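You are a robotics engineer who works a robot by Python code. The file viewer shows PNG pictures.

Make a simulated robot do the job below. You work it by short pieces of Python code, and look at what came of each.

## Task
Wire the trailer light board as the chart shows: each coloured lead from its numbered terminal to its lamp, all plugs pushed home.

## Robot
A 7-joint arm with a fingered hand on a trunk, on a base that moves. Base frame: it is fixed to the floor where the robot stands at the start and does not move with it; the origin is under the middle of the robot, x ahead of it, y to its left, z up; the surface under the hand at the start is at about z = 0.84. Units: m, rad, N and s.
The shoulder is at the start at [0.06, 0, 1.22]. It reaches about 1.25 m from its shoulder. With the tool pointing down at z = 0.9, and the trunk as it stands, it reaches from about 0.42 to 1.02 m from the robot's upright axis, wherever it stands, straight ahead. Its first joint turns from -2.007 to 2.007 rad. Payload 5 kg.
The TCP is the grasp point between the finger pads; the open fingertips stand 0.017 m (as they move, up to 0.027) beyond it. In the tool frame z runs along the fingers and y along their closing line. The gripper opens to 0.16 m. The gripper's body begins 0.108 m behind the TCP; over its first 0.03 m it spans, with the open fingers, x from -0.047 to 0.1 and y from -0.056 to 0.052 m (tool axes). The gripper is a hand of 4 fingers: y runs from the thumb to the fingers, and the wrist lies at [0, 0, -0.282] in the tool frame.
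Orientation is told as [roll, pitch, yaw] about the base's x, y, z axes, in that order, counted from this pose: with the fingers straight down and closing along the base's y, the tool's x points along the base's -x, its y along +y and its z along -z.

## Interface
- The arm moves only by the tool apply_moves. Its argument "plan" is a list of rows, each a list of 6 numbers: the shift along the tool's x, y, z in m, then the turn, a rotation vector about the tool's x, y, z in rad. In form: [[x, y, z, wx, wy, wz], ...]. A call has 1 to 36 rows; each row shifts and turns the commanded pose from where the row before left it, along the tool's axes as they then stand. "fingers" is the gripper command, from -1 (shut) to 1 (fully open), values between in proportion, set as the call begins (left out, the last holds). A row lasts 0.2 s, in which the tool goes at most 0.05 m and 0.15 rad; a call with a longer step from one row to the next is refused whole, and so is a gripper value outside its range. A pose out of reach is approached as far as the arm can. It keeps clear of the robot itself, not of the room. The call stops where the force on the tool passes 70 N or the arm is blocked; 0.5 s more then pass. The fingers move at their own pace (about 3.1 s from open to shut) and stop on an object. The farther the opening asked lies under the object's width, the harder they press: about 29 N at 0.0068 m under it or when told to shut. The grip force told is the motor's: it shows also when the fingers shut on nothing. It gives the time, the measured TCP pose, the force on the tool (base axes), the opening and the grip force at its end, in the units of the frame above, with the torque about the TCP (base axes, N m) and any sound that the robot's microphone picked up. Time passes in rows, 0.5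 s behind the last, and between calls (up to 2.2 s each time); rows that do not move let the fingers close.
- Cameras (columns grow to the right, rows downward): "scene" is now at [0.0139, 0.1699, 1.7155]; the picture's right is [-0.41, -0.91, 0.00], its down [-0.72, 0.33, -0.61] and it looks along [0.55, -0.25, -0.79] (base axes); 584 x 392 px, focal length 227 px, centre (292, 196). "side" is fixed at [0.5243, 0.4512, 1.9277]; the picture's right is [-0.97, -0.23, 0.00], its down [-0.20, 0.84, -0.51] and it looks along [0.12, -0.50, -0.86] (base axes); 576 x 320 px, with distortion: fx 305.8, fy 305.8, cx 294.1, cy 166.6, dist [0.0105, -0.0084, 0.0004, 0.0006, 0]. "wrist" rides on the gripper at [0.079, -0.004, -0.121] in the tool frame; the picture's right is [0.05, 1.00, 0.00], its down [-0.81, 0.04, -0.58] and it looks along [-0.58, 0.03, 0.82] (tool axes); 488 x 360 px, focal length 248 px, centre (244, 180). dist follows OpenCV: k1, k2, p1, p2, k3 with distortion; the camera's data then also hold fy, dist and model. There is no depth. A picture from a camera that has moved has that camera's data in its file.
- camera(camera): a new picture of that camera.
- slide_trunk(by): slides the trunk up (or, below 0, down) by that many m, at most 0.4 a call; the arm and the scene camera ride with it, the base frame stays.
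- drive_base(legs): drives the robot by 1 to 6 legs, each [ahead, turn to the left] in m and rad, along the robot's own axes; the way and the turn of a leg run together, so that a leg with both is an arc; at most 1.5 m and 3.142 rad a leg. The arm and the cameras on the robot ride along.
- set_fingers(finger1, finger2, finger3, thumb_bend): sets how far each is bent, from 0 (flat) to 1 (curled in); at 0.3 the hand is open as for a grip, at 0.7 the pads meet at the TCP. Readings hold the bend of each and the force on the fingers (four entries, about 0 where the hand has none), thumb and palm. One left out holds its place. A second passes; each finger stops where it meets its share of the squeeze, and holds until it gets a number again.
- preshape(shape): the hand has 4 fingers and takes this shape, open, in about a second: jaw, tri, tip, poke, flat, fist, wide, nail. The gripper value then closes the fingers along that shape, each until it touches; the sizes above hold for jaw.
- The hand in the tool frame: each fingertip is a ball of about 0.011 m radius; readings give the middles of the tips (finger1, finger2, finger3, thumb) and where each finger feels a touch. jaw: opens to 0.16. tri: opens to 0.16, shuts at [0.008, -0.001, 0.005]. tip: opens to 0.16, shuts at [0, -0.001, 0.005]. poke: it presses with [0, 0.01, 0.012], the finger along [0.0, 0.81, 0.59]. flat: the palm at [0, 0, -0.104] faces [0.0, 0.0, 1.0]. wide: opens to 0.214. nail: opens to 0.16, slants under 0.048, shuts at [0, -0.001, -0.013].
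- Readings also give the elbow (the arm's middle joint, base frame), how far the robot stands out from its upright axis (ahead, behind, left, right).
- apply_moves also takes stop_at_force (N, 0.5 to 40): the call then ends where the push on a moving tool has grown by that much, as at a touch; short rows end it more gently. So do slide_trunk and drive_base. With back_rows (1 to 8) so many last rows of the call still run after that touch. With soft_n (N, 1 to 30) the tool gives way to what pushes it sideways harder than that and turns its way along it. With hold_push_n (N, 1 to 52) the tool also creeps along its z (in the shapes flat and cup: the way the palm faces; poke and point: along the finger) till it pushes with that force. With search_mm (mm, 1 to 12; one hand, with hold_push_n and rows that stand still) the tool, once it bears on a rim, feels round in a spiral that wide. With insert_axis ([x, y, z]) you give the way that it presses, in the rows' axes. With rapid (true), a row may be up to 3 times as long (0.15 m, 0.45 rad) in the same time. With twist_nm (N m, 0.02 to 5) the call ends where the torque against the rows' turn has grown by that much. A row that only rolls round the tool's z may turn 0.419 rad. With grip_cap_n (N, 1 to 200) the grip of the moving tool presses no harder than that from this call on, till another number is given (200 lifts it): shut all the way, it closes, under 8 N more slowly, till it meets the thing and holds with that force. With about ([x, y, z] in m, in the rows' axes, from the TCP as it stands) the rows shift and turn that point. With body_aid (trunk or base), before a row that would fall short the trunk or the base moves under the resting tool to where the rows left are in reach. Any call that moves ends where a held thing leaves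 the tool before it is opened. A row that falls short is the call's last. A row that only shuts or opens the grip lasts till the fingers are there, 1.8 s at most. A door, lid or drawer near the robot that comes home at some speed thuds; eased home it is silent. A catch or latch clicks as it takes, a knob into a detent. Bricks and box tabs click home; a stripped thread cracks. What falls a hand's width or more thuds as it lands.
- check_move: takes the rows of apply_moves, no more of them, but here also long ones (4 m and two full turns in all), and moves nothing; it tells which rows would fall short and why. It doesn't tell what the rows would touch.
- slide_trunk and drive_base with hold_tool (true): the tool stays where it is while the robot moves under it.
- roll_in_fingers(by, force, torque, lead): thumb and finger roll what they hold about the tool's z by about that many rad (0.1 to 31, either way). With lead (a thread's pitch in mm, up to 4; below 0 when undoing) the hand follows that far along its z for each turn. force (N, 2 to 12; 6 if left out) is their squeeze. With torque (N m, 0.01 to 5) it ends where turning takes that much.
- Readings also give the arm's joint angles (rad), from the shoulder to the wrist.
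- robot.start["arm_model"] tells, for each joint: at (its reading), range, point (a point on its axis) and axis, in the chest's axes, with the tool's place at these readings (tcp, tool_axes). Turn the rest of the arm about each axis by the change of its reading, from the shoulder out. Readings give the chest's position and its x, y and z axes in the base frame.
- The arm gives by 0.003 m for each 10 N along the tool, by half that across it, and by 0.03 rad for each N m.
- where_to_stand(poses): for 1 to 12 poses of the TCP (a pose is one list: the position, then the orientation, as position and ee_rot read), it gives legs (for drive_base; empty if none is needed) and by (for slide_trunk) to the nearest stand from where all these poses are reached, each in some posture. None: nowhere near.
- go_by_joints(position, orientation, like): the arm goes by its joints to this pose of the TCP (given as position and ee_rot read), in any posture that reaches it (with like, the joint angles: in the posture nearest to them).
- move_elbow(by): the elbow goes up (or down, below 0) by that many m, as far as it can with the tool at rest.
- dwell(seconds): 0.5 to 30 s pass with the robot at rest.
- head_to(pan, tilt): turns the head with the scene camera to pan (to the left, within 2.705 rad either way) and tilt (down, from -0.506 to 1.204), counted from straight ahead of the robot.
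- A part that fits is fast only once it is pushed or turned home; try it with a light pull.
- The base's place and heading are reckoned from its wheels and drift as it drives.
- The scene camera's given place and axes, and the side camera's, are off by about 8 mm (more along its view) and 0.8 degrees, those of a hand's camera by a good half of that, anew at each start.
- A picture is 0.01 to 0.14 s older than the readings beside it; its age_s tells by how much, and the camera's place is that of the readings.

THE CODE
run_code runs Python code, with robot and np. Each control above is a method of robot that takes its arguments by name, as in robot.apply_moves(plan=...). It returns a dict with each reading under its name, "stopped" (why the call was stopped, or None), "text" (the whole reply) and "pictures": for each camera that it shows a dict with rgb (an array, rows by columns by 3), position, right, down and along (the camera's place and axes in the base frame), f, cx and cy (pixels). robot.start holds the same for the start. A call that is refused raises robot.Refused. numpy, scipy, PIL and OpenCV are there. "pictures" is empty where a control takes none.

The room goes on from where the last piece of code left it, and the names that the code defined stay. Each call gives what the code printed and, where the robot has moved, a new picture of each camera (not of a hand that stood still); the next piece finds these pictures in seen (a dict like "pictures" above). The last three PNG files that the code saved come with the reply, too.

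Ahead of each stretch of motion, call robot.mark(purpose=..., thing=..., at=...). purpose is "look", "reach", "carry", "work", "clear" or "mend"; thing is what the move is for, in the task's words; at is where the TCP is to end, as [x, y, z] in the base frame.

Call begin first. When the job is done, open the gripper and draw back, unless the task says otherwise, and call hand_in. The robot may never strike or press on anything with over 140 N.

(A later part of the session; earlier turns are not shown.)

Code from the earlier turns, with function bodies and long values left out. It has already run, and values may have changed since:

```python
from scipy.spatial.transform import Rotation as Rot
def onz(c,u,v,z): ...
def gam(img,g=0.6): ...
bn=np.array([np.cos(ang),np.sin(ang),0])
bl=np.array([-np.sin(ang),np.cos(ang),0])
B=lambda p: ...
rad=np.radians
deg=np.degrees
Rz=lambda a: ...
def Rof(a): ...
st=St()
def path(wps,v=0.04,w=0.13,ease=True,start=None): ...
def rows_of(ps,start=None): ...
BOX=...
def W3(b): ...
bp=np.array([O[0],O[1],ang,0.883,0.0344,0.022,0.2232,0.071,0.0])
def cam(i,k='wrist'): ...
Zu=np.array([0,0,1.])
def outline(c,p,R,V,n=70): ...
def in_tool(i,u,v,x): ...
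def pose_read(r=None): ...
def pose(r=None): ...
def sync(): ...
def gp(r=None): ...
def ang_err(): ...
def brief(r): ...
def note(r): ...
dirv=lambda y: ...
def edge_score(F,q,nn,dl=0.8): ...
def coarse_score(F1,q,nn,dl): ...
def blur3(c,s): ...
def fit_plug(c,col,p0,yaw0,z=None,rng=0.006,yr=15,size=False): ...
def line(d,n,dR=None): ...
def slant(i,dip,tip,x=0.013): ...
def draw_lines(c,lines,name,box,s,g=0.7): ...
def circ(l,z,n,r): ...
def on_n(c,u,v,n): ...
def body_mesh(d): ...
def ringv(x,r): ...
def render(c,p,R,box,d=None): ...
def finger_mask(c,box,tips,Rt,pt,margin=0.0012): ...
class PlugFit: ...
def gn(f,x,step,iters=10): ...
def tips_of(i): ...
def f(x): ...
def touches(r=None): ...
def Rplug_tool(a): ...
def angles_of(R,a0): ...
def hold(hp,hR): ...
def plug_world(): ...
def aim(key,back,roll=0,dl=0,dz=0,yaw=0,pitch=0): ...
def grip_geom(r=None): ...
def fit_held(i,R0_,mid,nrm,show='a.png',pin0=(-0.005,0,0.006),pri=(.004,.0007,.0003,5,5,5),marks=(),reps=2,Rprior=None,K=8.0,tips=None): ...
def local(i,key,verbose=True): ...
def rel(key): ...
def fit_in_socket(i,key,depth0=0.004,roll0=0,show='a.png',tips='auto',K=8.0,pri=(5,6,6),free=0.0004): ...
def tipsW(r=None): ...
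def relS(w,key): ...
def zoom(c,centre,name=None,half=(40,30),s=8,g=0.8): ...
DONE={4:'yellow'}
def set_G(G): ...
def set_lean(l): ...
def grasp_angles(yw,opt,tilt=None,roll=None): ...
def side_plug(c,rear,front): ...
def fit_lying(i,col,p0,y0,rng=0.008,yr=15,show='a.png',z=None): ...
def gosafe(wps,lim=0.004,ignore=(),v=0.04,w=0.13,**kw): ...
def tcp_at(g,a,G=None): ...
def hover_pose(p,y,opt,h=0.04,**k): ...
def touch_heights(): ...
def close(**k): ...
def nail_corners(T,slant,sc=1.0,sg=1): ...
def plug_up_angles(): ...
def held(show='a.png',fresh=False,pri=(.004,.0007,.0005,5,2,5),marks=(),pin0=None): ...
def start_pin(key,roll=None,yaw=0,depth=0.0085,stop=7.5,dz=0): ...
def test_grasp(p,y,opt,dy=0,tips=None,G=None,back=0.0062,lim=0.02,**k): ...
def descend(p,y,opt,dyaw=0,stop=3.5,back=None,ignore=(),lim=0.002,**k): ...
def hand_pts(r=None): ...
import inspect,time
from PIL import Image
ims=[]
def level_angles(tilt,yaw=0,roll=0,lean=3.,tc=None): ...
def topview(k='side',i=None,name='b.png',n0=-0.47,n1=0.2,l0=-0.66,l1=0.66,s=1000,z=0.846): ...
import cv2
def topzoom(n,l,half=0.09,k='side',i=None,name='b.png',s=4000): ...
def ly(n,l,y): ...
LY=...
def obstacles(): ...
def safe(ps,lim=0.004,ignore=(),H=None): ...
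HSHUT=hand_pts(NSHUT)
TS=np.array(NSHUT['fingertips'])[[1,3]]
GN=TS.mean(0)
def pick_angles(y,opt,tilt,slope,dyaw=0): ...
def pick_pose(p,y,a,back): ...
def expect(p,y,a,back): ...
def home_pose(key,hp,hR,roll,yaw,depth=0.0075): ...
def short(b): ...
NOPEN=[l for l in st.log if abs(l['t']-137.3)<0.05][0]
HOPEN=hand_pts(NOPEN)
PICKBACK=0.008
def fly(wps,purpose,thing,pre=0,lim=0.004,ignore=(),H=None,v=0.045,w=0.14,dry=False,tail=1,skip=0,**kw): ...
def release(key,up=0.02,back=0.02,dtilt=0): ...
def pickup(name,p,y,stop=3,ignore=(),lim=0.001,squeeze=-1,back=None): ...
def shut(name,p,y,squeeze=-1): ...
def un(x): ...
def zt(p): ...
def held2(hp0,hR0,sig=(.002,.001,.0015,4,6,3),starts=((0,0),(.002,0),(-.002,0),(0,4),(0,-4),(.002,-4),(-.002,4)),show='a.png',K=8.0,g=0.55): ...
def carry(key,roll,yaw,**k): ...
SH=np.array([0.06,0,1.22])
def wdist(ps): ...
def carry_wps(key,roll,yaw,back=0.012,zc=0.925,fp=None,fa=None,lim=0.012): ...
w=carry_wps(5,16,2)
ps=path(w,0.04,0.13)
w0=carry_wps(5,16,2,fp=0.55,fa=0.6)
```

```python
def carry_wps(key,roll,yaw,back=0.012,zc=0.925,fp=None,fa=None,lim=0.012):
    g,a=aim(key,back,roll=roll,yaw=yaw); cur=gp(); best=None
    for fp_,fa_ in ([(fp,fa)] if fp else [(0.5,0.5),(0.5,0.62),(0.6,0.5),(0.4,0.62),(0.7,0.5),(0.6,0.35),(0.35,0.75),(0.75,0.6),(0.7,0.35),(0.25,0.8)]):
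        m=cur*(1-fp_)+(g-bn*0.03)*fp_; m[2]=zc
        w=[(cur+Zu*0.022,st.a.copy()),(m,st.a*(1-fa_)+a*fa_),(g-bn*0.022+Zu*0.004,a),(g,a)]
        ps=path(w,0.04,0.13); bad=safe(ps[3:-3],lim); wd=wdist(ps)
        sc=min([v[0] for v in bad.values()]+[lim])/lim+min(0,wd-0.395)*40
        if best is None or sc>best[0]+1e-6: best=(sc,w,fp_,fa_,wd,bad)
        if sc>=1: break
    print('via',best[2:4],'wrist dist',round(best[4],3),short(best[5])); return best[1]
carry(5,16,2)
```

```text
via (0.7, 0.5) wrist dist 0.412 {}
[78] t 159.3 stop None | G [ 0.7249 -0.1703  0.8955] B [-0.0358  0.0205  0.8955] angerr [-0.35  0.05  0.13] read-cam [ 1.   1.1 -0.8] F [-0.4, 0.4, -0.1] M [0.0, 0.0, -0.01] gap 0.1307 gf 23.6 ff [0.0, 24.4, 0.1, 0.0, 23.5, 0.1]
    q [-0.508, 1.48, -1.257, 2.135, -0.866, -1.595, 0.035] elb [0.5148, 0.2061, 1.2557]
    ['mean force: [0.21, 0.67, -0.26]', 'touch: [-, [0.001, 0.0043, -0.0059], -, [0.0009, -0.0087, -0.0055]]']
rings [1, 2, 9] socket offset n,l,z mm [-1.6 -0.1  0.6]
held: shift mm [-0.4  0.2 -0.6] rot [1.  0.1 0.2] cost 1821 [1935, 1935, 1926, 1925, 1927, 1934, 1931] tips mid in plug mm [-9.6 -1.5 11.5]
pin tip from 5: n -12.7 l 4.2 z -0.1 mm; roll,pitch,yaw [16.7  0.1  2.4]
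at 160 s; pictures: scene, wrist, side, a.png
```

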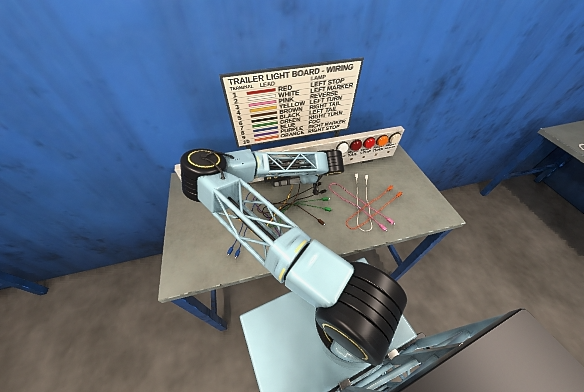

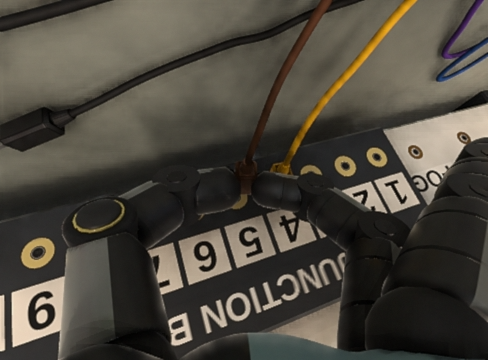

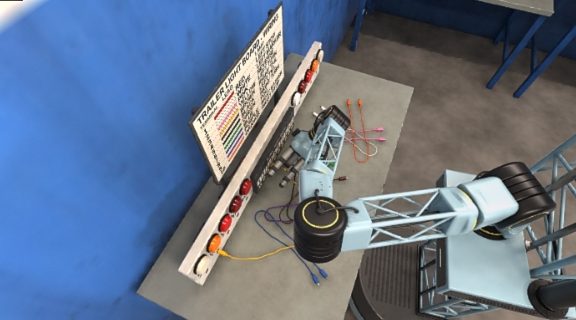

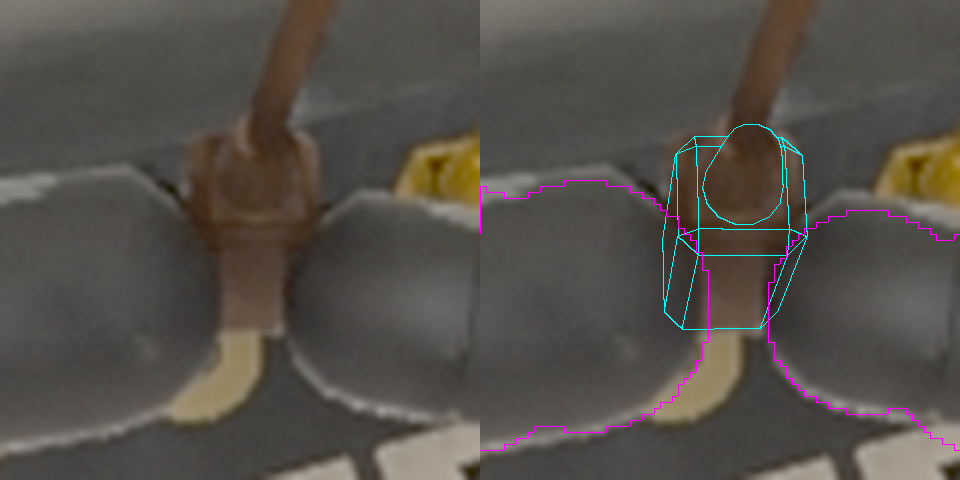

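```python
def euler_plug():
    p,R=plug_world(); return Rot.from_matrix(Rz(bp[2]).T@R).as_euler('xyz',degrees=True)
def start(key,yaw,stop=7.5,depth=0.009,dl=0,dz=0,lim=0.0005,roll=None):
    e=euler_plug(); g,a=aim(key,0.005,roll=e[0] if roll is None else roll,yaw=yaw,dz=dz,dl=dl); g=g+st.soff
    ps=path([(g,a)],0.005,0.05,ease=False); n=int(round((0.005+depth)/0.002))
    p1,R1=ps[-1]; ps+=[(p1+bn*(0.005+depth)*j/n,R1) for j in range(1,n+1)]
    bad=safe(ps[:-2],lim)
    if bad: print('NOT MOVED',bad); raise SystemExit
    robot.mark(purpose="work",thing=st.thing+' into its socket',at=[float(x) for x in p1+bn*0.012])
    r=robot.apply_moves(plan=rows_of(ps)+[[0.]*6],stop_at_force=stop); st.a=np.array(a); note(r)
    local(st.i,key); held2(st.hp,st.hR,starts=((0,0),(-.002,0),(0,4),(0,-4))); return rel(key)
start(5,2)
```

```text
[79] t 161.7 stop stopped in row 8: the force on the tool changed by as much as was asked; the commanded pose now lies on the row's line, as far along as the tool got | G [ 0.7385 -0.179   0.896 ] B [-0.0209  0.0142  0.896 ] angerr [ 0.02  0.05 -0.18] read-cam [-0.1  0.6 -0. ] F [-1.4, 0.3, 0.4] M [0.0, -0.01, -0.07] gap 0.1306 gf 24.2 ff [0.1, 24.8, 0.0, 0.0, 23.5, 0.1]
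    q [-0.49, 1.475, -1.258, 2.1, -0.871, -1.574, 0.056] elb [0.5194, 0.1983, 1.2638]
    ['touch: [-, [0.0013, 0.0045, -0.0047], -, [0.0011, -0.0094, -0.005]]', "stopped in row 8: the force on the tool changed by as much as was asked; the commanded pose now lies on the row's line, as far along as the tool got"]
rings [1, 2, 3, 9] socket offset n,l,z mm [-0.8 -0.4  0.4]
held: shift mm [-0.6 -0.7 -1.2] rot [-0.4  3.1  0.6] cost 1535 [1672, 1670, 1672, 1670] tips mid in plug mm [-9.2 -0.9 12.6]
pin tip from 5: n 0.9 l -2.0 z -1.8 mm; roll,pitch,yaw [16.3  2.8  3.2]
at 162 s; pictures: scene, wrist, side, a.png
```

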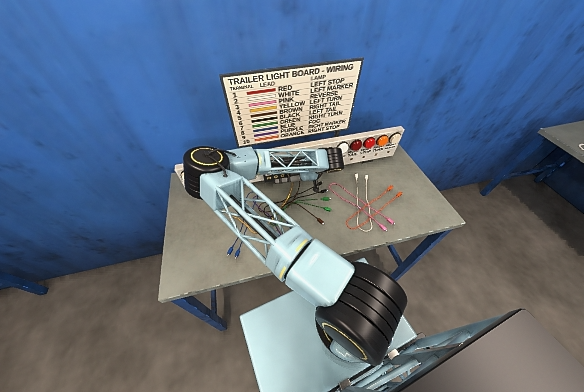

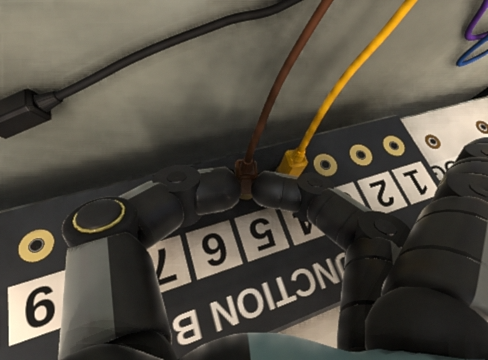

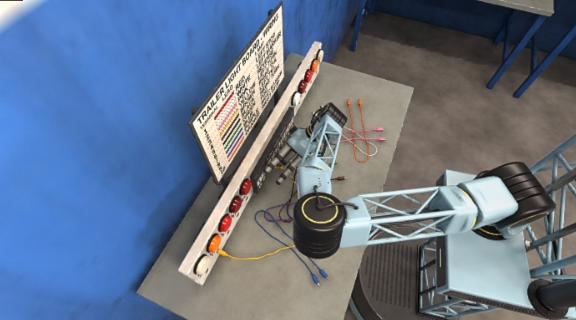

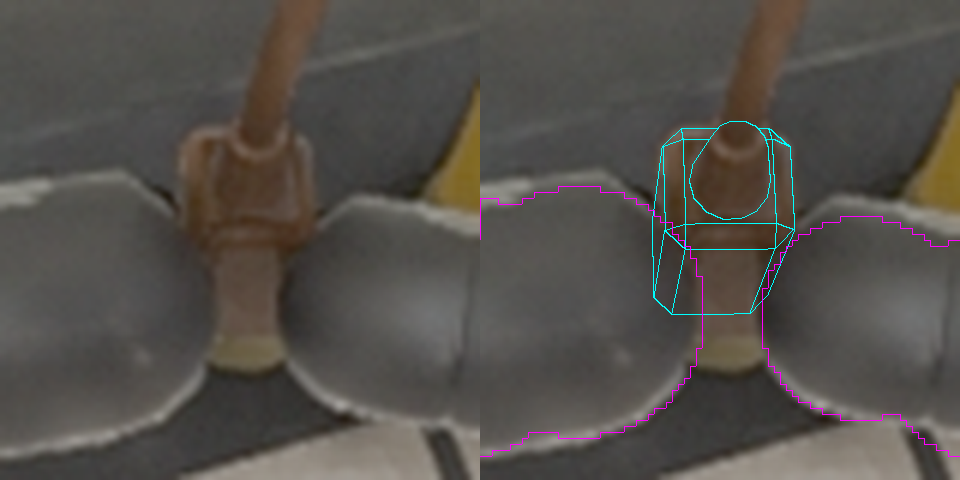

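```python
def press(key,force=22,search=3):
    pt,Rt=pose(); ax=[float(x) for x in Rt.T@bn]; g0=gp()
    kw=dict(search_mm=search) if search else {}
    r=robot.apply_moves(plan=[[0.]*6]*3,hold_push_n=force,insert_axis=ax,**kw); note(r)
    d=gp()-g0; print('   moved n,l,z mm',(np.array([d@bn,d@bl,d[2]])*1e3).round(1))
    local(st.i,key); rel(key); return r
r=press(5)
c=cam(st.i); Image.fromarray(gam(c['rgb'],0.6)).crop((198,140,298,220)).resize((800,640),Image.BICUBIC).save('a.png')
```

```text
[80] t 168.2 stop stopped in row 3: it sank and bears again, or is held from two sides; the commanded pose is now the measured one | G [ 0.7487 -0.1786  0.8924] B [-0.011   0.0163  0.8924] angerr [0.22 0.48 0.96] read-cam [-0.1  1.1  0.8] F [-2.1, 0.2, 1.4] M [0.07, -0.16, 0.1] gap 0.1302 gf 25.3 ff [0.0, 24.6, 1.7, 0.1, 24.8, 0.0]
    q [-0.476, 1.464, -1.253, 2.065, -0.895, -1.562, 0.058] elb [0.5181, 0.1888, 1.2696]
    ['mean force: [-7.24, 1.71, 0.25]', 'touch: [-, [0.002, 0.0048, -0.0034], [-0.0379, 0.1263, -0.013], [-0.0004, -0.0082, -0.0036]]', 'the tool went since the first touch: [0.0112, -0.0004, 0.0003]', 'heard: snap', 'stopped in row 3: it sank and bears again, or is held from two sides; the commanded pose is now the measured one']
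   moved n,l,z mm [11.1  1.7 -0.8]
rings [1, 2, 3, 9] socket offset n,l,z mm [-0.9 -0.6 -0.4]
pin tip from 5: n 12.1 l -0.1 z -1.8 mm; roll,pitch,yaw [16.5  3.3  4.4]
at 168 s; pictures: scene, wrist, side, a.png
```

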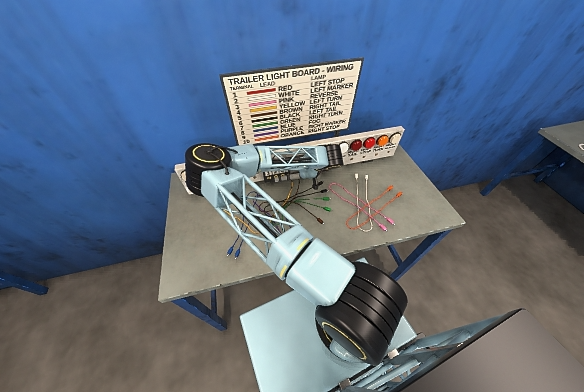

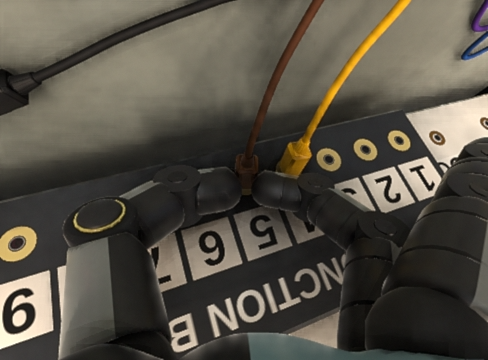

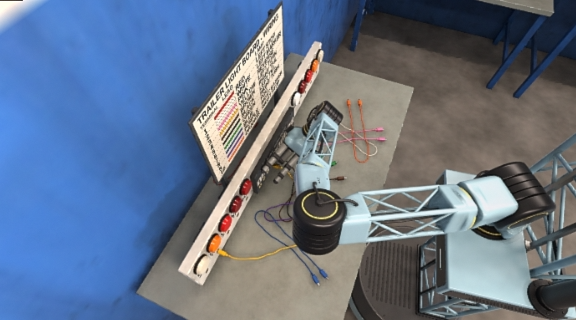

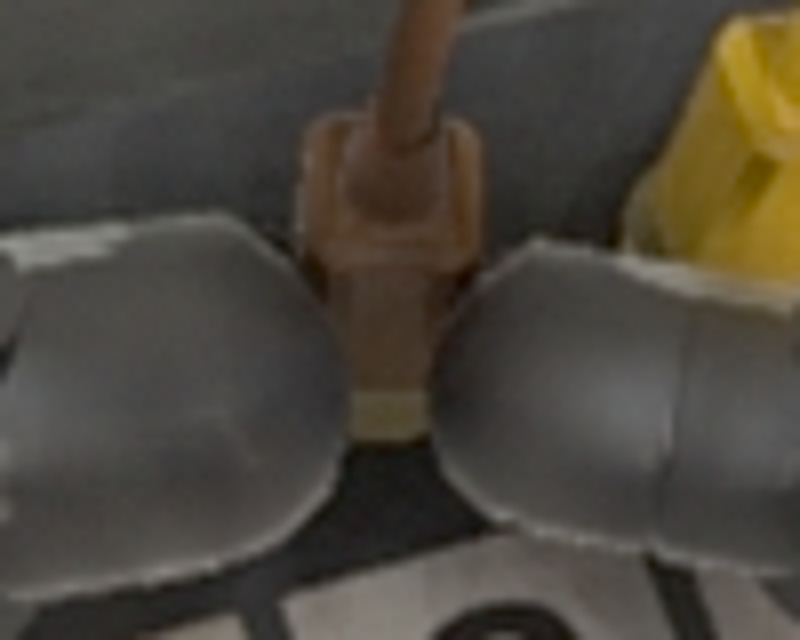

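```python
def pull(key,col):
    f=np.array(st.r['force'])@bn; d=(5.0-f)*0.00055
    robot.mark(purpose="work",thing=st.thing+": light pull",at=[float(x) for x in pose()[0]-bn*0.002]); g0=gp()
    r=robot.apply_moves(plan=line(-bn*d,2)+[[0.]*6]*2); note(r)
    f=np.array(r['force'])@bn; print('   pull N',round(f,1),'hand came back mm',round((g0-gp())@bn*1e3,1))
    if f<2.5: print('PULL NOT FELT'); raise SystemExit
    DONE[key]=col
pull(5,'brown')
def clr(name,opt,tilt,slope,dyaw,lim=0.006):
    p,y=LY[name]; a=pick_angles(y,opt,tilt,slope,dyaw); g=pick_pose(p,y,a,PICKBACK)
    return short(safe([(g-Rof(a)@GN,Rof(a))],lim,(name,'th-table','f2-table','th2-table'),HOPEN))
for dy in (15,20,25,30,35): print('black2 A',dy,clr('black2','A',34,4.5,dy))
for dy in (0,10,15,20): print('black1 B',dy,clr('black1','B',34,4.5,dy),clr('black1','B',40,4.5,dy))
def held_model(opt,tilt=34,slope=4.5):
    p,y=LY['green2']; a=pick_angles(y,opt,tilt,slope); hp,hR=expect(p,y,a,0.006); return hp-hR[:,2]*0.002,hR
hp,hR=held_model('B')
for roll in (0,10,14,18,22): print('6 in B',roll,short(safe([home_pose(6,hp,hR,roll,-4)],0.008,('black1','black2'),HSHUT)))
```

```text
[81] t 169.2 stop None | G [ 0.7483 -0.1774  0.8925] B [-0.0116  0.0175  0.8925] angerr [0.04 0.51 0.87] read-cam [-0.8  0.1 -0.9] F [8.2, -2.1, 2.1] M [-0.01, -0.02, -0.04] gap 0.1302 gf 22.8 ff [0.0, 22.8, 0.0, 0.0, 22.8, 0.1]
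    q [-0.48, 1.463, -1.251, 2.07, -0.894, -1.562, 0.054] elb [0.5178, 0.1939, 1.2701]
    ['mean force: [8.24, -1.83, 1.98]', 'touch: [-, [0.002, 0.0042, -0.0029], -, [0.0006, -0.0092, -0.0021]]']
   pull N 8.4 hand came back mm 0.6
black2 A 15 {'f3-jbox': -10.7, 'th-green1': -1.6, 'th2-green1': -0.9}
black2 A 20 {'f3-jbox': -5.7, 'th-green1': 1.7, 'th2-green1': 2.6}
black2 A 25 {'f3-jbox': 0.1, 'f3-plug5': 2.8, 'th-green1': 5.0}
black2 A 30 {'f3-plug5': -5.8}
black2 A 35 {'f3-plug5': -13.2}
black1 B 0 {'th2-board': 3.4, 'th2-jbox': -18.6, 'palm-jbox': 1.5, 'f2-black2': 3.2, 'f3-green2': 1.5, 'palm-plug5': 2.2} {'f3-table': 3.4, 'th2-board': 4.4, 'th2-jbox': -17.6, 'palm-jbox': 4.6, 'f2-black2': 2.5, 'f3-green1': 5.1, 'f3-green2': -0.0, 'palm-plug4': 4.7, 'palm-plug5': -5.3}
black1 B 10 {'th2-jbox': -10.8, 'f2-black2': 3.0, 'f3-green2': 4.2} {'f3-table': 3.4, 'th2-jbox': -9.2, 'f2-black2': 2.3, 'f3-green2': 3.3, 'th2-plug5': 3.1, 'palm-plug5': 2.5}
black1 B 15 {'th2-jbox': -6.2, 'f2-black2': 3.0} {'f3-table': 3.4, 'th2-jbox': -4.4, 'f2-black2': 2.4, 'th2-plug5': 0.2}
black1 B 20 {'th2-jbox': -1.2, 'f2-black2': 3.2, 'th2-plug5': 3.5} {'f3-table': 3.4, 'th2-jbox': 0.8, 'f2-black2': 2.4, 'th2-plug5': -2.1}
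6 in B 0 {'f1-jbox': 1.9, 'th-plug5': -7.5, 'th2-plug4': 6.6, 'th2-plug5': -5.8}
6 in B 10 {'f1-jbox': 2.3, 'th-plug5': -2.0, 'th2-plug5': -0.6}
6 in B 14 {'f1-jbox': 2.3, 'th-plug5': 0.2, 'th2-plug5': 1.6}
6 in B 18 {'f1-jbox': 2.3, 'f3-table': 6.2, 'th-plug5': 2.3, 'th2-plug5': 3.8}
6 in B 22 {'f1-jbox': 2.3, 'f3-table': -2.2, 'th-plug5': 4.3, 'th2-plug5': 6.0}
at 169 s; pictures: scene, wrist, side
```

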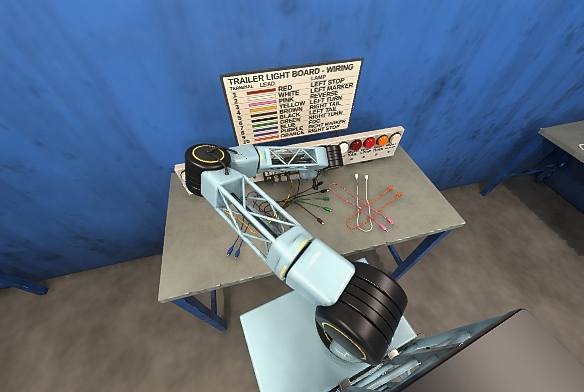

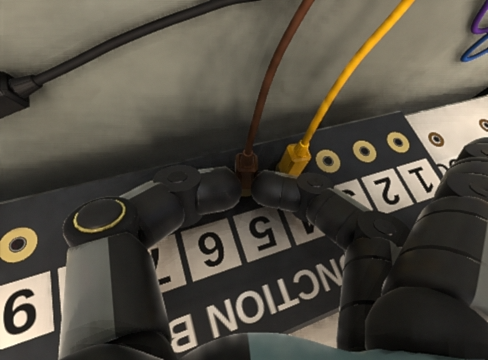

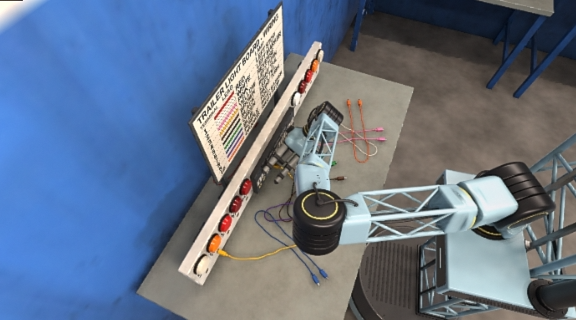

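```python
import itertools
def pick_clear(p,y,name,opt,tilt,slope,dyaw,shift=0,back=None,lim=0.008,H=None):
    a=pick_angles(y,opt,tilt,slope,dyaw); g=pick_pose(p,y,a,back or PICKBACK)+shift*dirv(y+dyaw+90)
    return safe([(g-Rof(a)@GN,Rof(a))],lim,(name,'th-table','f2-table','th2-table'),H or HOPEN)
def best_pick(name,opt,tilts,slopes,dyaws,shifts=(0,),backs=(None,),top=6,py=None):
    p,y=py or LY[name]; out=[]
    for t,s,d,sh,b in itertools.product(tilts,slopes,dyaws,shifts,backs):
        bad=pick_clear(p,y,name,opt,t,s,d,sh,b); out.append((min([v[0] for v in bad.values()]+[0.008]),t,s,d,sh,b,short(bad)))
    out.sort(key=lambda o:-o[0])
    for o in out[:top]: print(o)
best_pick('black2','A',(26,30,34,38),(2,4,6),(20,23,26,29),(0,-0.002),(0.005,0.008))
topzoom(-0.13,-0.04,half=0.11,s=3000)
```

```text
(0.0039, 38, 6, 26, -0.002, 0.005, {'f3-jbox': 3.9, 'f3-plug5': 4.4})
(0.003, 38, 4, 26, -0.002, 0.005, {'f1-table': 3.2, 'f3-jbox': 3.0, 'f3-plug5': 3.7})
(0.0029, 26, 4, 29, -0.002, 0.005, {'f3-jbox': 2.9, 'f3-plug5': 3.0})
(0.0028, 34, 6, 26, -0.002, 0.008, {'f3-jbox': 3.5, 'f3-plug5': 2.8, 'th-green1': 5.5, 'th2-green1': 7.7})
(0.0027, 26, 6, 29, -0.002, 0.005, {'f3-jbox': 3.7, 'f3-plug5': 2.7})
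(0.0026, 30, 2, 29, -0.002, 0.005, {'f1-table': 2.6, 'f3-jbox': 3.5, 'f3-plug5': 2.8})
at 169 s; pictures: b.png
```

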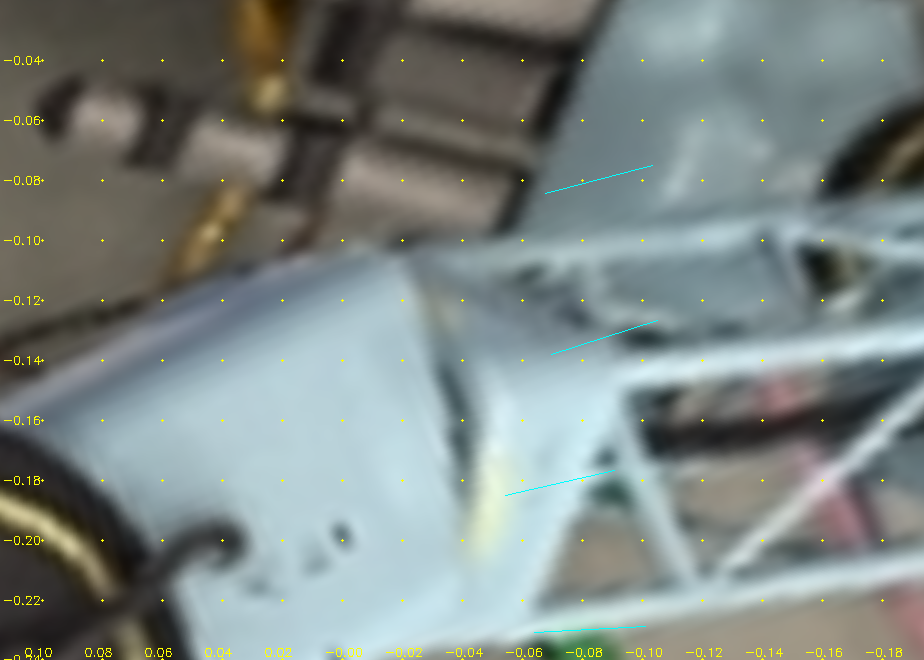

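```python
def pull(key,col):
    f=np.array(st.r['force'])@bn; d=(5.0-f)*0.00042
    robot.mark(purpose="work",thing=st.thing+": light pull",at=[float(x) for x in pose()[0]-bn*0.002]); g0=gp()
    r=robot.apply_moves(plan=line(-bn*d,2)+[[0.]*6]*2); note(r)
    f=np.array(r['force'])@bn; print('   pull N',round(f,1),'hand came back mm',round((g0-gp())@bn*1e3,1))
    if f<2.5: print('PULL NOT FELT'); raise SystemExit
    DONE[key]=col
def pick_pose(p,y,a,back):
    R=Rof(a); g=p-back*dirv(y); g[2]=zt(p)+0.0136+abs((R@(TS[0]-TS[1]))[2])/2; return g
BOX['table']=([-0.462,-0.652,0.79],[0.2,0.652,0.840])
p,y=LY['black2']; st.pick=dict(opt='A',tilt=36,slope=5,dyaw=26)
a=pick_angles(y,**st.pick); g=pick_pose(p,y,a,0.006); side=dirv(y+26+90)
for off,hh in [(0.03,0.03),(0.02,0.025),(0.01,0.018),(0.005,0.015),(0.002,0.012),(0.002,0.006),(0.002,0)]:
    q=g-side*off+Zu*hh; print(off,hh,short(safe([(q-Rof(a)@GN,Rof(a))],0.007,('th-table','f2-table','th2-table'),HOPEN)))
```

```text
0.03 0.03 {}
0.02 0.025 {'f1-plug5': 5.5}
0.01 0.018 {'f1-plug5': 6.4}
0.005 0.015 {'f3-jbox': 5.2}
0.002 0.012 {'f3-jbox': 3.1, 'f3-plug5': 5.4}
0.002 0.006 {'f3-jbox': 3.1, 'f3-plug5': 3.8, 'th-black2': 5.9}
0.002 0 {'f1-table': 6.6, 'f3-jbox': 3.1, 'f2-black2': 4.4, 'f3-plug5': 3.8, 'th-black2': 4.0}
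at 169 s; pictures: none, as the robot has not moved
```

```python
release(5)
st.thing="black lead's first plug"
h=g-side*0.03+Zu*0.03; cur=gp()
m=cur*0.35+h*0.65-bn*0.02; m[2]=0.925
fly([(m,st.a*0.45+a*0.55),(h,a)],'reach',st.thing,H=HOPEN,v=0.03,w=0.12,tail=2)
p,y=fit_lying(st.i,'black',p,y,z=zt(p)+0.0065)
```

```text
[82] t 171.7 stop None | G [ 0.6941 -0.1757  0.9251] B [-0.0653  0.0099  0.9251] angerr [-0.07  0.22 -0.01] read-cam [-0.2  2.4  0.5] F [-0.5, -0.5, -0.9] M [-0.04, -0.04, 0.01] gap 0.0243 gf 0.0 ff [0.0, 0.0, 0.0, 0.1, 0.0, 0.0]
    q [-0.503, 1.442, -1.278, 2.138, -0.909, -1.587, 0.04] elb [0.5139, 0.2025, 1.2786]
[83] t 174.6 stop None | G [ 0.5874 -0.2634  0.8839] B [-0.1554 -0.0948  0.8839] angerr [ 0.41 -0.23  0.26] read-cam [-2.3  1.  -0.3] F [0.5, 2.1, 1.8] M [0.15, -0.09, 0.08] gap 0.0243 gf 0.0 ff [0.0, 0.0, 0.1, 0.0, 0.0, 0.1]
    q [-0.674, 1.456, -1.203, 2.353, -0.728, -0.939, 0.541] elb [0.4737, 0.2807, 1.262]
    ['mean force: [-0.5, 0.84, 0.96]']
lying plug [ 0.6133 -0.2683  0.8463] B [-0.129  -0.0951  0.8463] yaw -99.6 moved from guess mm [  2.9 -12.8  -1.2] cost 10169
at 175 s; pictures: scene, wrist, side, a.png
```

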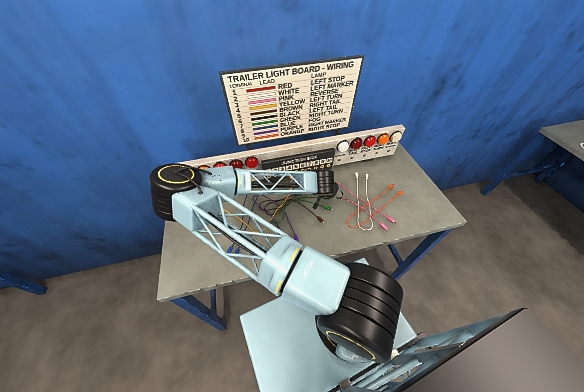

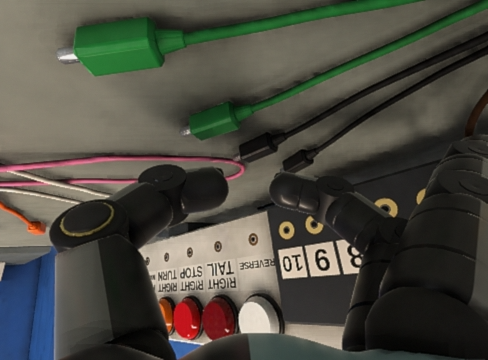

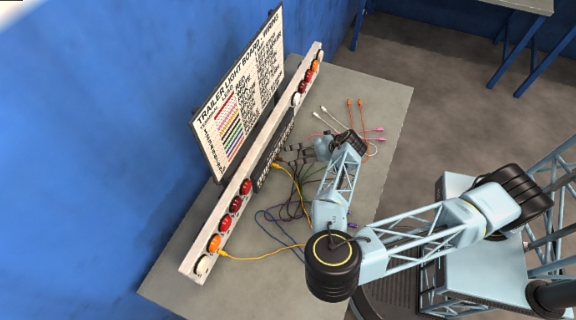

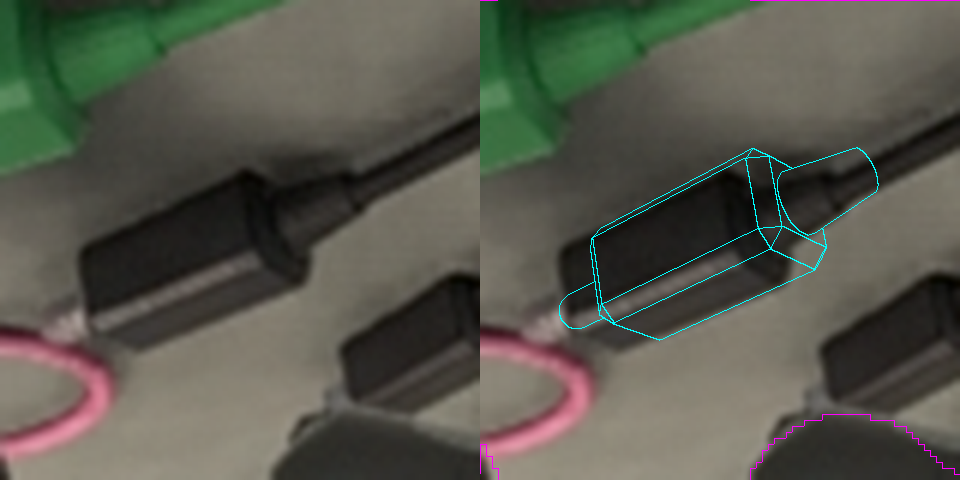

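```python
def fit_px(name,rear,front,i=None,show=None,z=None):
    i=st.i if i is None else i; c=cam(i); z0=z or 0.8463
    a_,b_=onz(c,rear,z0),onz(c,front,z0); p=(a_+b_)/2; z0=z or zt(p)+0.0065
    a_,b_=onz(c,rear,z0),onz(c,front,z0); p=(a_+b_)/2; y=deg(np.arctan2(*(b_-a_)[1::-1])); return refine(name,p,y,i,show)
def refine(name,p,y,i=None,show=None):
    i=st.i if i is None else i; z=p[2]; F=PlugFit(i,p,Rz(rad(y)),tips_of(i),half=50); F.prep(p,Rz(rad(y)),grow=4,use=6); x=np.r_[p[:2],rad(y)]
    for rep in range(3):
        x,cst,sd=gn(lambda x:F.resid(np.r_[x[:2],z],Rz(x[2])),x,[3e-4,3e-4,.02],8); F.prep(np.r_[x[:2],z],Rz(x[2]))
    p=np.r_[x[:2],z]; y=deg(x[2]); old=LY.get(name); LY[name]=(p,y)
    print(name,'B',B(p),'yaw',round(y,1),'cost',round(cst),'moved mm',None if old is None else ((B(p)-B(old[0]))*1e3).round(1))
    return F.show(p,Rz(x[2]),show,g=0.6)
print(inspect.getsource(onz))
ims=[fit_px('black2',(273,143),(241,153)),fit_px('black1',(308,156),(284,166)),fit_px('green1',(232,116),(192,127)),fit_px('green2',(158,42),(78,53))]
Image.fromarray(np.vstack([cv2.resize(np.hstack([cv2.resize(im,(1200,600)) for im in ims[j:j+2]]),(1600,400)) for j in (0,2)])).save('a.png')
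```

```text
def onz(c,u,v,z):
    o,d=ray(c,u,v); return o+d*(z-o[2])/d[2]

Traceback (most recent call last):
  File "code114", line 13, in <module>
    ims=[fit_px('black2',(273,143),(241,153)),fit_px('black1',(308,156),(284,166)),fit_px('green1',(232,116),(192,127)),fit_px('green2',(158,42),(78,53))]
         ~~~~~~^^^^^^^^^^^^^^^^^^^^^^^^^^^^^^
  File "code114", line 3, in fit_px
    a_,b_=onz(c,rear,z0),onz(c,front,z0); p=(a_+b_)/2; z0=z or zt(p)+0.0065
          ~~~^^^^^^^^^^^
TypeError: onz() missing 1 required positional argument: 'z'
at 175 s; pictures: none, as the robot has not moved
```

```python
def fit_px(name,rear,front,i=None,show=None,z=None):
    i=st.i if i is None else i; c=cam(i); z0=z or 0.8463
    p=(onz(c,*rear,z0)+onz(c,*front,z0))/2; z0=z or zt(p)+0.0065
    a_,b_=onz(c,*rear,z0),onz(c,*front,z0); p=(a_+b_)/2; y=deg(np.arctan2(*(b_-a_)[1::-1])); return refine(name,p,y,i,show)
def sheet(ims,name='a.png'):
    ims=[cv2.resize(im,(720,360)) for im in ims]
    if len(ims)%2: ims.append(ims[0]*0)
    Image.fromarray(np.vstack([np.hstack(ims[j:j+2]) for j in range(0,len(ims),2)])).save(name)
sheet([fit_px('black2',(273,143),(241,153)),fit_px('black1',(308,156),(284,166)),fit_px('green1',(232,116),(192,127)),fit_px('green2',(158,42),(78,53))])
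```

```text
black2 B [-0.129  -0.1     0.8463] yaw -103.5 cost 5134 moved mm [  5.  -17.   -1.2]
black1 B [-0.0774 -0.0963  0.8467] yaw -82.5 cost 2829 moved mm [  3.6 -15.3  -0.8]
green1 B [-0.1781 -0.0954  0.846 ] yaw -121.6 cost 8877 moved mm [  3.9 -27.4  -1.5]
green2 B [-0.2374 -0.0796  0.8455] yaw -138.6 cost 26853 moved mm [-7.4 -1.6 -2. ]
at 175 s; pictures: a.png
```

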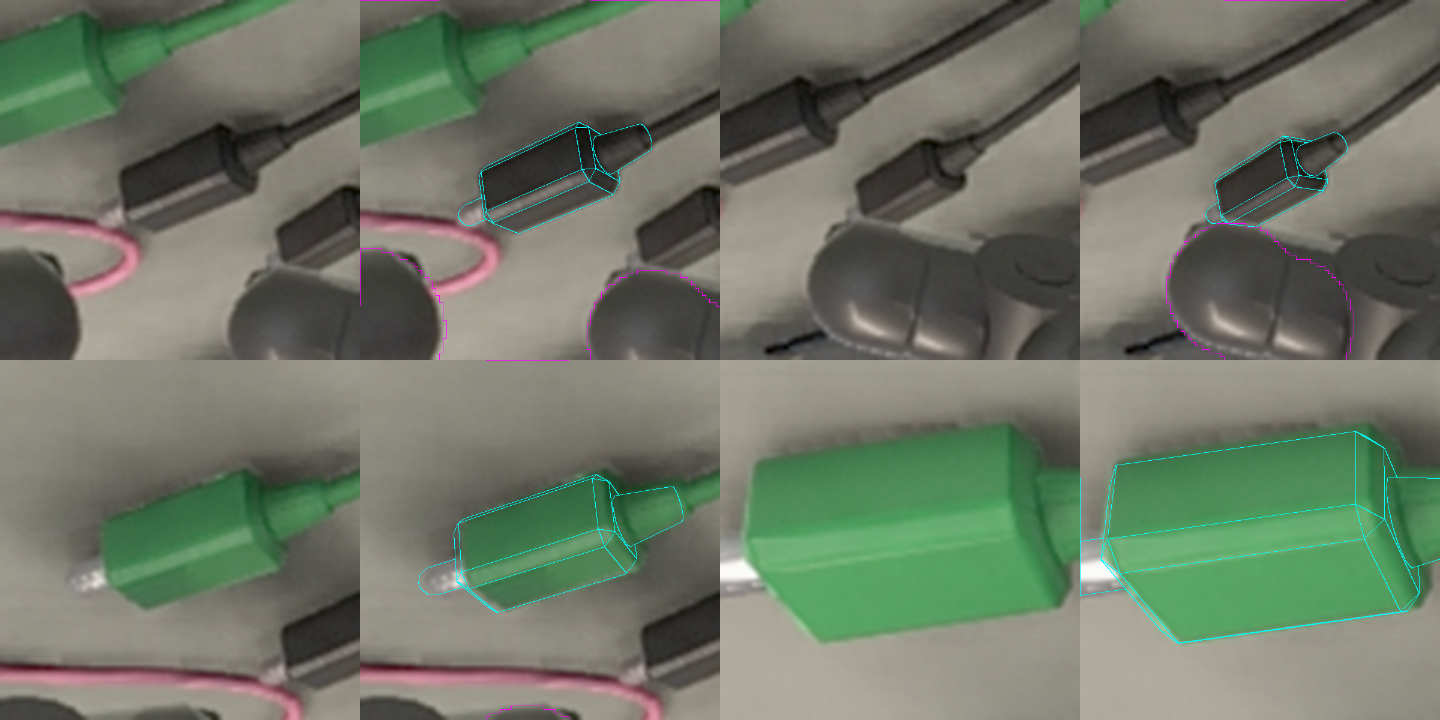

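```python
def hopen(gap):
    r=dict(NOPEN); t=np.array(NOPEN['fingertips']); e=(gap-0.0235)/2; t[1][1]+=e; t[3][1]-=e; r['fingertips']=t.tolist(); return hand_pts(r)
p,y=LY['black2']
for dy in (-45,-40,-35,-30,30,35,40,45):
    best=[]
    for gap,sh in ((0.024,-0.002),(0.034,-0.006),(0.044,-0.011)):
        for t,s,b in itertools.product((30,36,42),(3,6),(0.0,0.004,0.008)):
            bad=pick_clear(p,y,'black2','A',t,s,dy,sh,b+1e-6,H=hopen(gap)); best.append((min([v[0] for v in bad.values()]+[0.008]),gap,t,s,b,short(bad)))
    print(dy,max(best,key=lambda o:o[0]))
print('black1 B'); best_pick('black1','B',(34,40),(3,5),(15,20,25,30),(0,-0.003),(0.004,0.008),top=5)
topview()
```

```text
-45 (-0.0042, 0.024, 30, 3, 0.0, {'f1-jbox': -3.2, 'f1-table': 5.0, 'palm-jbox': 4.4, 'cam-jbox': -3.5, 'wrist-board': 6.1, 'th-green1': 1.5, 'th2-green1': 2.2, 'cam-plug5': -4.2})
-40 (-0.0082, 0.044, 30, 6, 0.008, {'f1-jbox': -5.2, 'th-green1': 1.3, 'cam-plug4': 3.7, 'cam-plug5': -8.2})
-35 (-0.0056, 0.044, 30, 3, 0.008, {'f1-board': 7.5, 'f1-jbox': -4.2, 'f1-table': 5.0, 'th-green1': -2.1, 'cam-plug4': 0.5, 'cam-plug5': -5.6})
-30 (-0.0059, 0.044, 30, 3, 0.008, {'f1-board': 3.8, 'f1-jbox': -5.9, 'f1-table': 5.0, 'f2-black1': 6.2, 'th-green1': -5.7, 'cam-plug4': 0.7, 'cam-plug5': 1.7})
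30 (-0.0107, 0.044, 42, 6, 0.0, {'f1-table': 6.0, 'f3-jbox': -10.7, 'f2-black1': 6.4, 'th-green1': -2.5, 'th2-green1': 2.7})
35 (-0.0071, 0.044, 42, 6, 0.0, {'f1-table': 6.0, 'f3-jbox': -7.1, 'f2-black1': 8.0, 'th-green1': 2.0, 'th2-green1': 6.8})
40 (-0.0027, 0.044, 42, 6, 0.0, {'f1-table': 6.0, 'f3-jbox': -2.7, 'th-green1': 6.5})
45 (0.0025, 0.044, 42, 6, 0.0, {'f1-table': 6.0, 'f3-jbox': 2.5})
black1 B
(0.008, 34, 5, 30, 0, 0.004, {'f3-table': 8.0})
(0.008, 34, 5, 30, 0, 0.008, {'f3-table': 8.0})
(0.008, 34, 5, 30, -0.003, 0.004, {'f3-table': 8.0})
(0.0077, 34, 5, 30, -0.003, 0.008, {'f3-table': 8.0, 'f2-black2': 7.7})
(0.0056, 34, 5, 25, -0.003, 0.008, {'f3-table': 8.0, 'th2-jbox': 5.6, 'f2-black2': 5.8})
at 175 s; pictures: b.png
```

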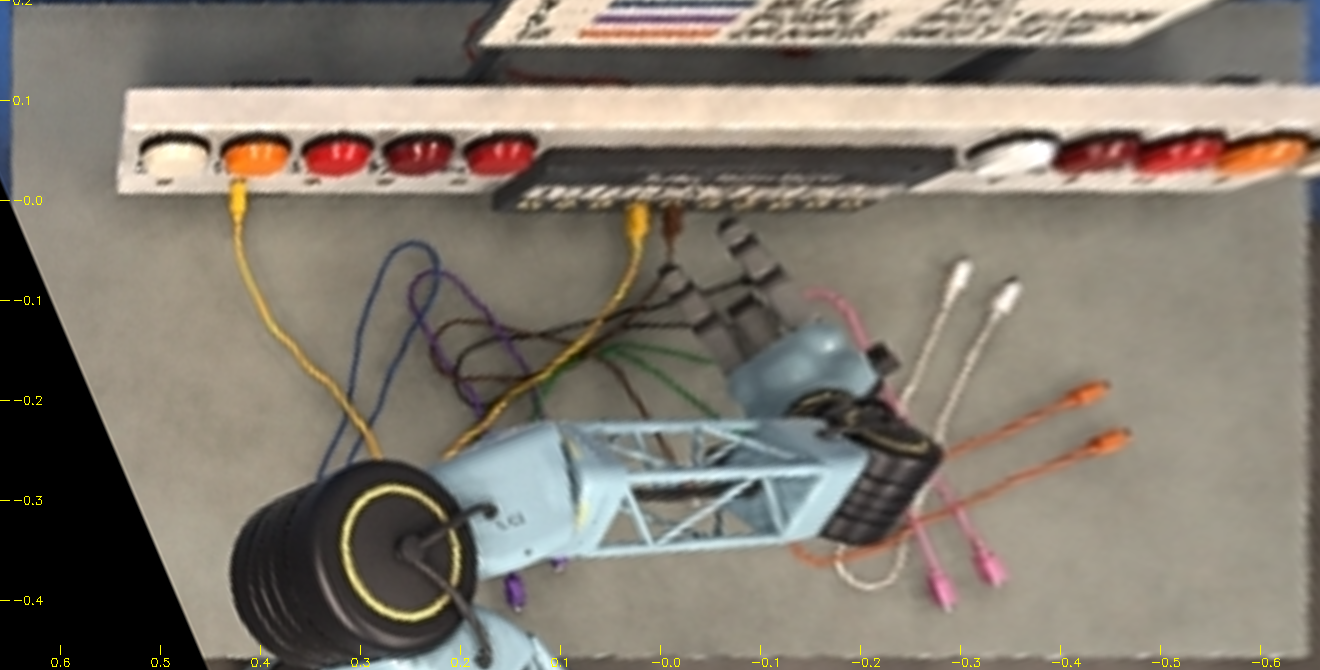

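```python
p,y=LY['black1']; st.pick=dict(opt='B',tilt=34,slope=5,dyaw=26)
a=pick_angles(y,**st.pick); g=pick_pose(p,y,a,0.007); print(a,st.a)
cur=gp(); h=g+Zu*0.028-bn*0.006
wps=[(W3([-0.19,-0.10,0.92]),np.array([-100,20,6,3])),(W3([-0.18,-0.10,0.93]),np.array([-175,-18,5,3])),(h,a)]
fly(wps,'reach',st.thing,H=HOPEN,dry=True)
hp,hR=held_model('B'); pe,Re=home_pose(6,hp,hR,18,-4)
ps=path(wps,0.08,0.3)+[(pe,Re)]
print(robot.check_move(plan=rows_of(ps))['text'])
```

```text
[-237.1412  -34.        6.0137    3.    ] [-55.2789  36.       5.9893   3.    ]
rows 26 NOT MOVED {} every row is in reach
fingertips at the last pose, as now bent (base frame): [[0.564, -0.354, 0.92], [0.633, -0.284, 0.887], [0.531, -0.314, 0.888], [0.674, -0.259, 0.881]]
every row is in reach
fingertips at the last pose, as now bent (base frame): [[0.696, -0.335, 0.89], [0.701, -0.232, 0.898], [0.648, -0.316, 0.859], [0.714, -0.187, 0.911]]
at 175 s; pictures: scene, wrist, side
```

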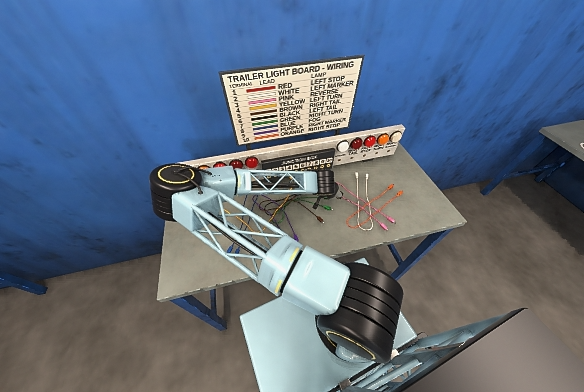

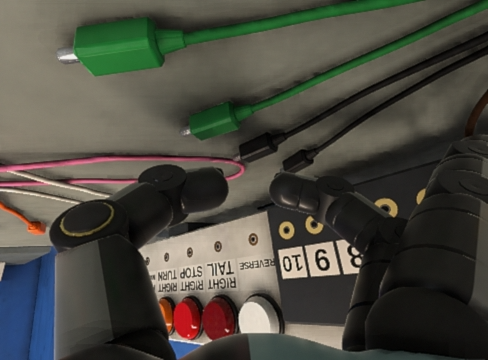

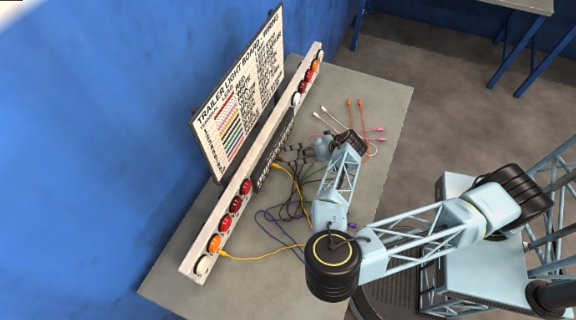

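```python
fly(wps,'reach',st.thing,H=HOPEN,tail=2)
ims=[refine('black1',*LY['black1']),refine('black2',*LY['black2'])]; sheet(ims)
best_pick('black1','B',(34,),(4,5),(18,22,26,30),(0,-0.002),(0.007,),top=8)
```

```text
[84] t 180.4 stop None | G [ 0.6541 -0.2719  0.8826] B [-0.0883 -0.0917  0.8826] angerr [-0.29  0.12 -0.5 ] read-cam [-0.6  0.8 -0.3] F [0.0, 0.7, 0.6] M [0.05, -0.01, 0.02] gap 0.0243 gf 0.1 ff [0.1, 0.1, 0.1, 0.0, 0.0, 0.1]
    q [-0.361, 0.984, -0.714, 2.058, -0.391, 0.009, 2.932] elb [0.477, 0.1251, 1.4705]
    ['mean force: [-0.04, -0.22, 0.12]']
black1 B [-0.0801 -0.0958  0.8467] yaw -71.3 cost 8571 moved mm [-2.8  0.5  0. ]
black2 B [-0.1312 -0.0988  0.8463] yaw -104.0 cost 1278 moved mm [-2.2  1.2  0. ]
(0.008, 34, 5, 22, 0, 0.007, {'f3-table': 8.0})
(0.008, 34, 5, 22, -0.002, 0.007, {'f3-table': 8.0})
(0.008, 34, 5, 26, 0, 0.007, {'f3-table': 8.0})
(0.008, 34, 5, 26, -0.002, 0.007, {'f3-table': 8.0})
(0.008, 34, 5, 30, 0, 0.007, {'f3-table': 8.0})
(0.008, 34, 5, 30, -0.002, 0.007, {'f3-table': 8.0})
(0.0077, 34, 5, 18, 0, 0.007, {'f3-table': 8.0, 'f2-black2': 7.7})
(0.0075, 34, 5, 18, -0.002, 0.007, {'f3-table': 8.0, 'f2-black2': 7.5})
at 180 s; pictures: scene, wrist, side, a.png
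```

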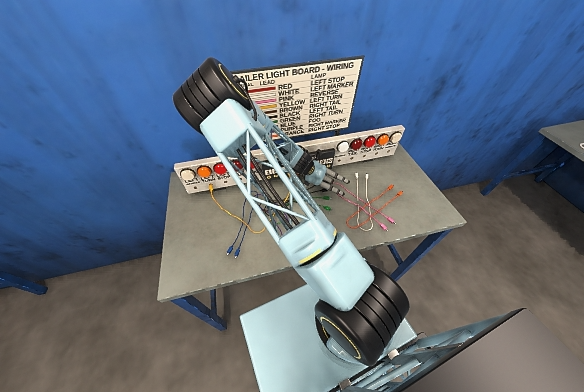

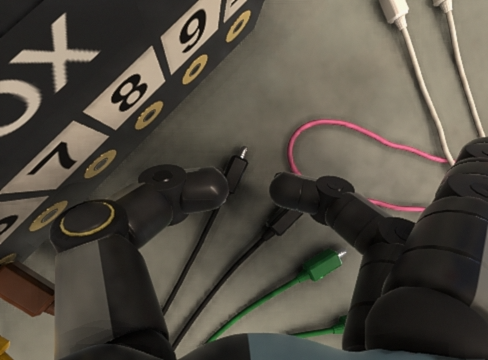

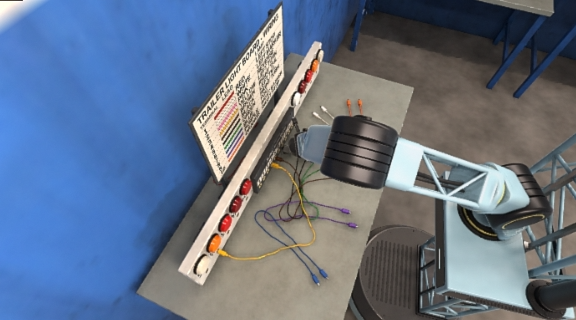

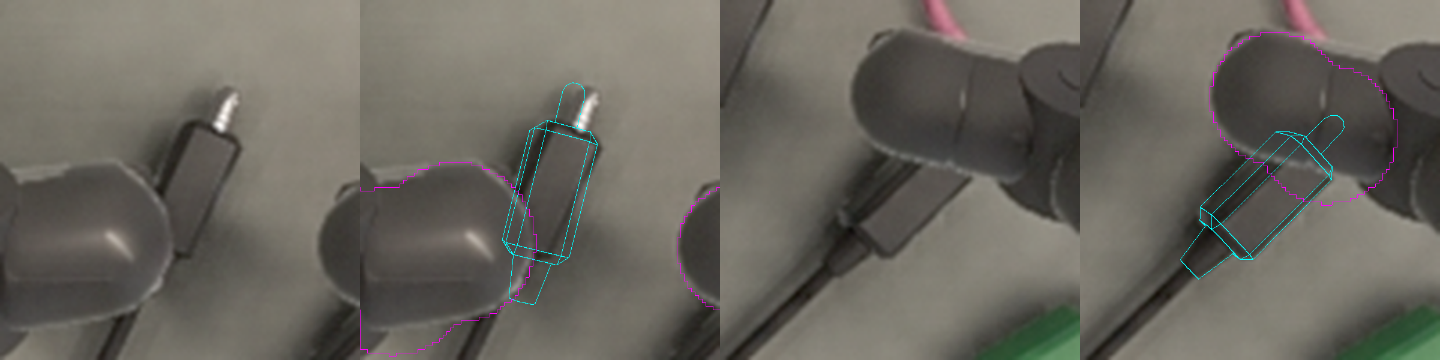

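```python
def refine(name,p,y,i=None,show=None,starts=None):
    i=st.i if i is None else i; z=p[2]; F=PlugFit(i,p,Rz(rad(y)),tips_of(i),half=45); F.prep(p,Rz(rad(y)),grow=7,use=8)
    f=lambda x:F.resid(np.r_[x[:2],z],Rz(x[2])); S=[3e-4,3e-4,.02]; u,v=dirv(y)[:2],dirv(y+90)[:2]
    cand=[np.r_[p[:2]+u*a+v*b,rad(y+c)] for a in (-.004,-.002,0,.002,.004) for b in (-.003,-.0015,0,.0015,.003) for c in (-8,-4,0,4,8)]
    cs=[(f(x)**2).sum() for x in cand]; res=[gn(f,cand[j],S,6) for j in np.argsort(cs)[:4]]; x=min(res,key=lambda r:r[1])[0]
    F.prep(np.r_[x[:2],z],Rz(x[2])); x,cst,sd=gn(f,x,S,8)
    p=np.r_[x[:2],z]; y=deg(x[2]); old=LY.get(name); LY[name]=(p,y)
    print(name,'B',B(p),'yaw',round(y,1),'cost',round(cst),'moved mm',None if old is None else ((B(p)-B(old[0]))*1e3).round(1))
    return F.show(p,Rz(x[2]),show,g=0.6)
refine('black1',LY['black1'][0],-81,show='a.png')
best_pick('black1','B',(34,),(4,5),(18,22,26),(0,-0.002),(0.007,),top=12)
```

```text
black1 B [-0.0803 -0.0959  0.8467] yaw -70.5 cost 7780 moved mm [-0.2 -0.1  0. ]
(0.008, 34, 5, 22, 0, 0.007, {'f3-table': 8.0})
(0.008, 34, 5, 22, -0.002, 0.007, {'f3-table': 8.0})
(0.008, 34, 5, 26, 0, 0.007, {'f3-table': 8.0})
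(0.008, 34, 5, 26, -0.002, 0.007, {'f3-table': 8.0})
(0.0079, 34, 5, 18, 0, 0.007, {'f3-table': 8.0, 'f2-black2': 7.9})
(0.0078, 34, 5, 18, -0.002, 0.007, {'f3-table': 8.0, 'f2-black2': 7.8})
(0.0055, 34, 4, 18, 0, 0.007, {'f3-table': 5.5, 'f2-black2': 7.0})
(0.0055, 34, 4, 18, -0.002, 0.007, {'f3-table': 5.5, 'f2-black2': 6.9})
(0.0055, 34, 4, 22, 0, 0.007, {'f3-table': 5.5})
(0.0055, 34, 4, 22, -0.002, 0.007, {'f3-table': 5.5})
(0.0055, 34, 4, 26, 0, 0.007, {'f3-table': 5.5})
(0.0055, 34, 4, 26, -0.002, 0.007, {'f3-table': 5.5})
at 180 s; pictures: a.png
```

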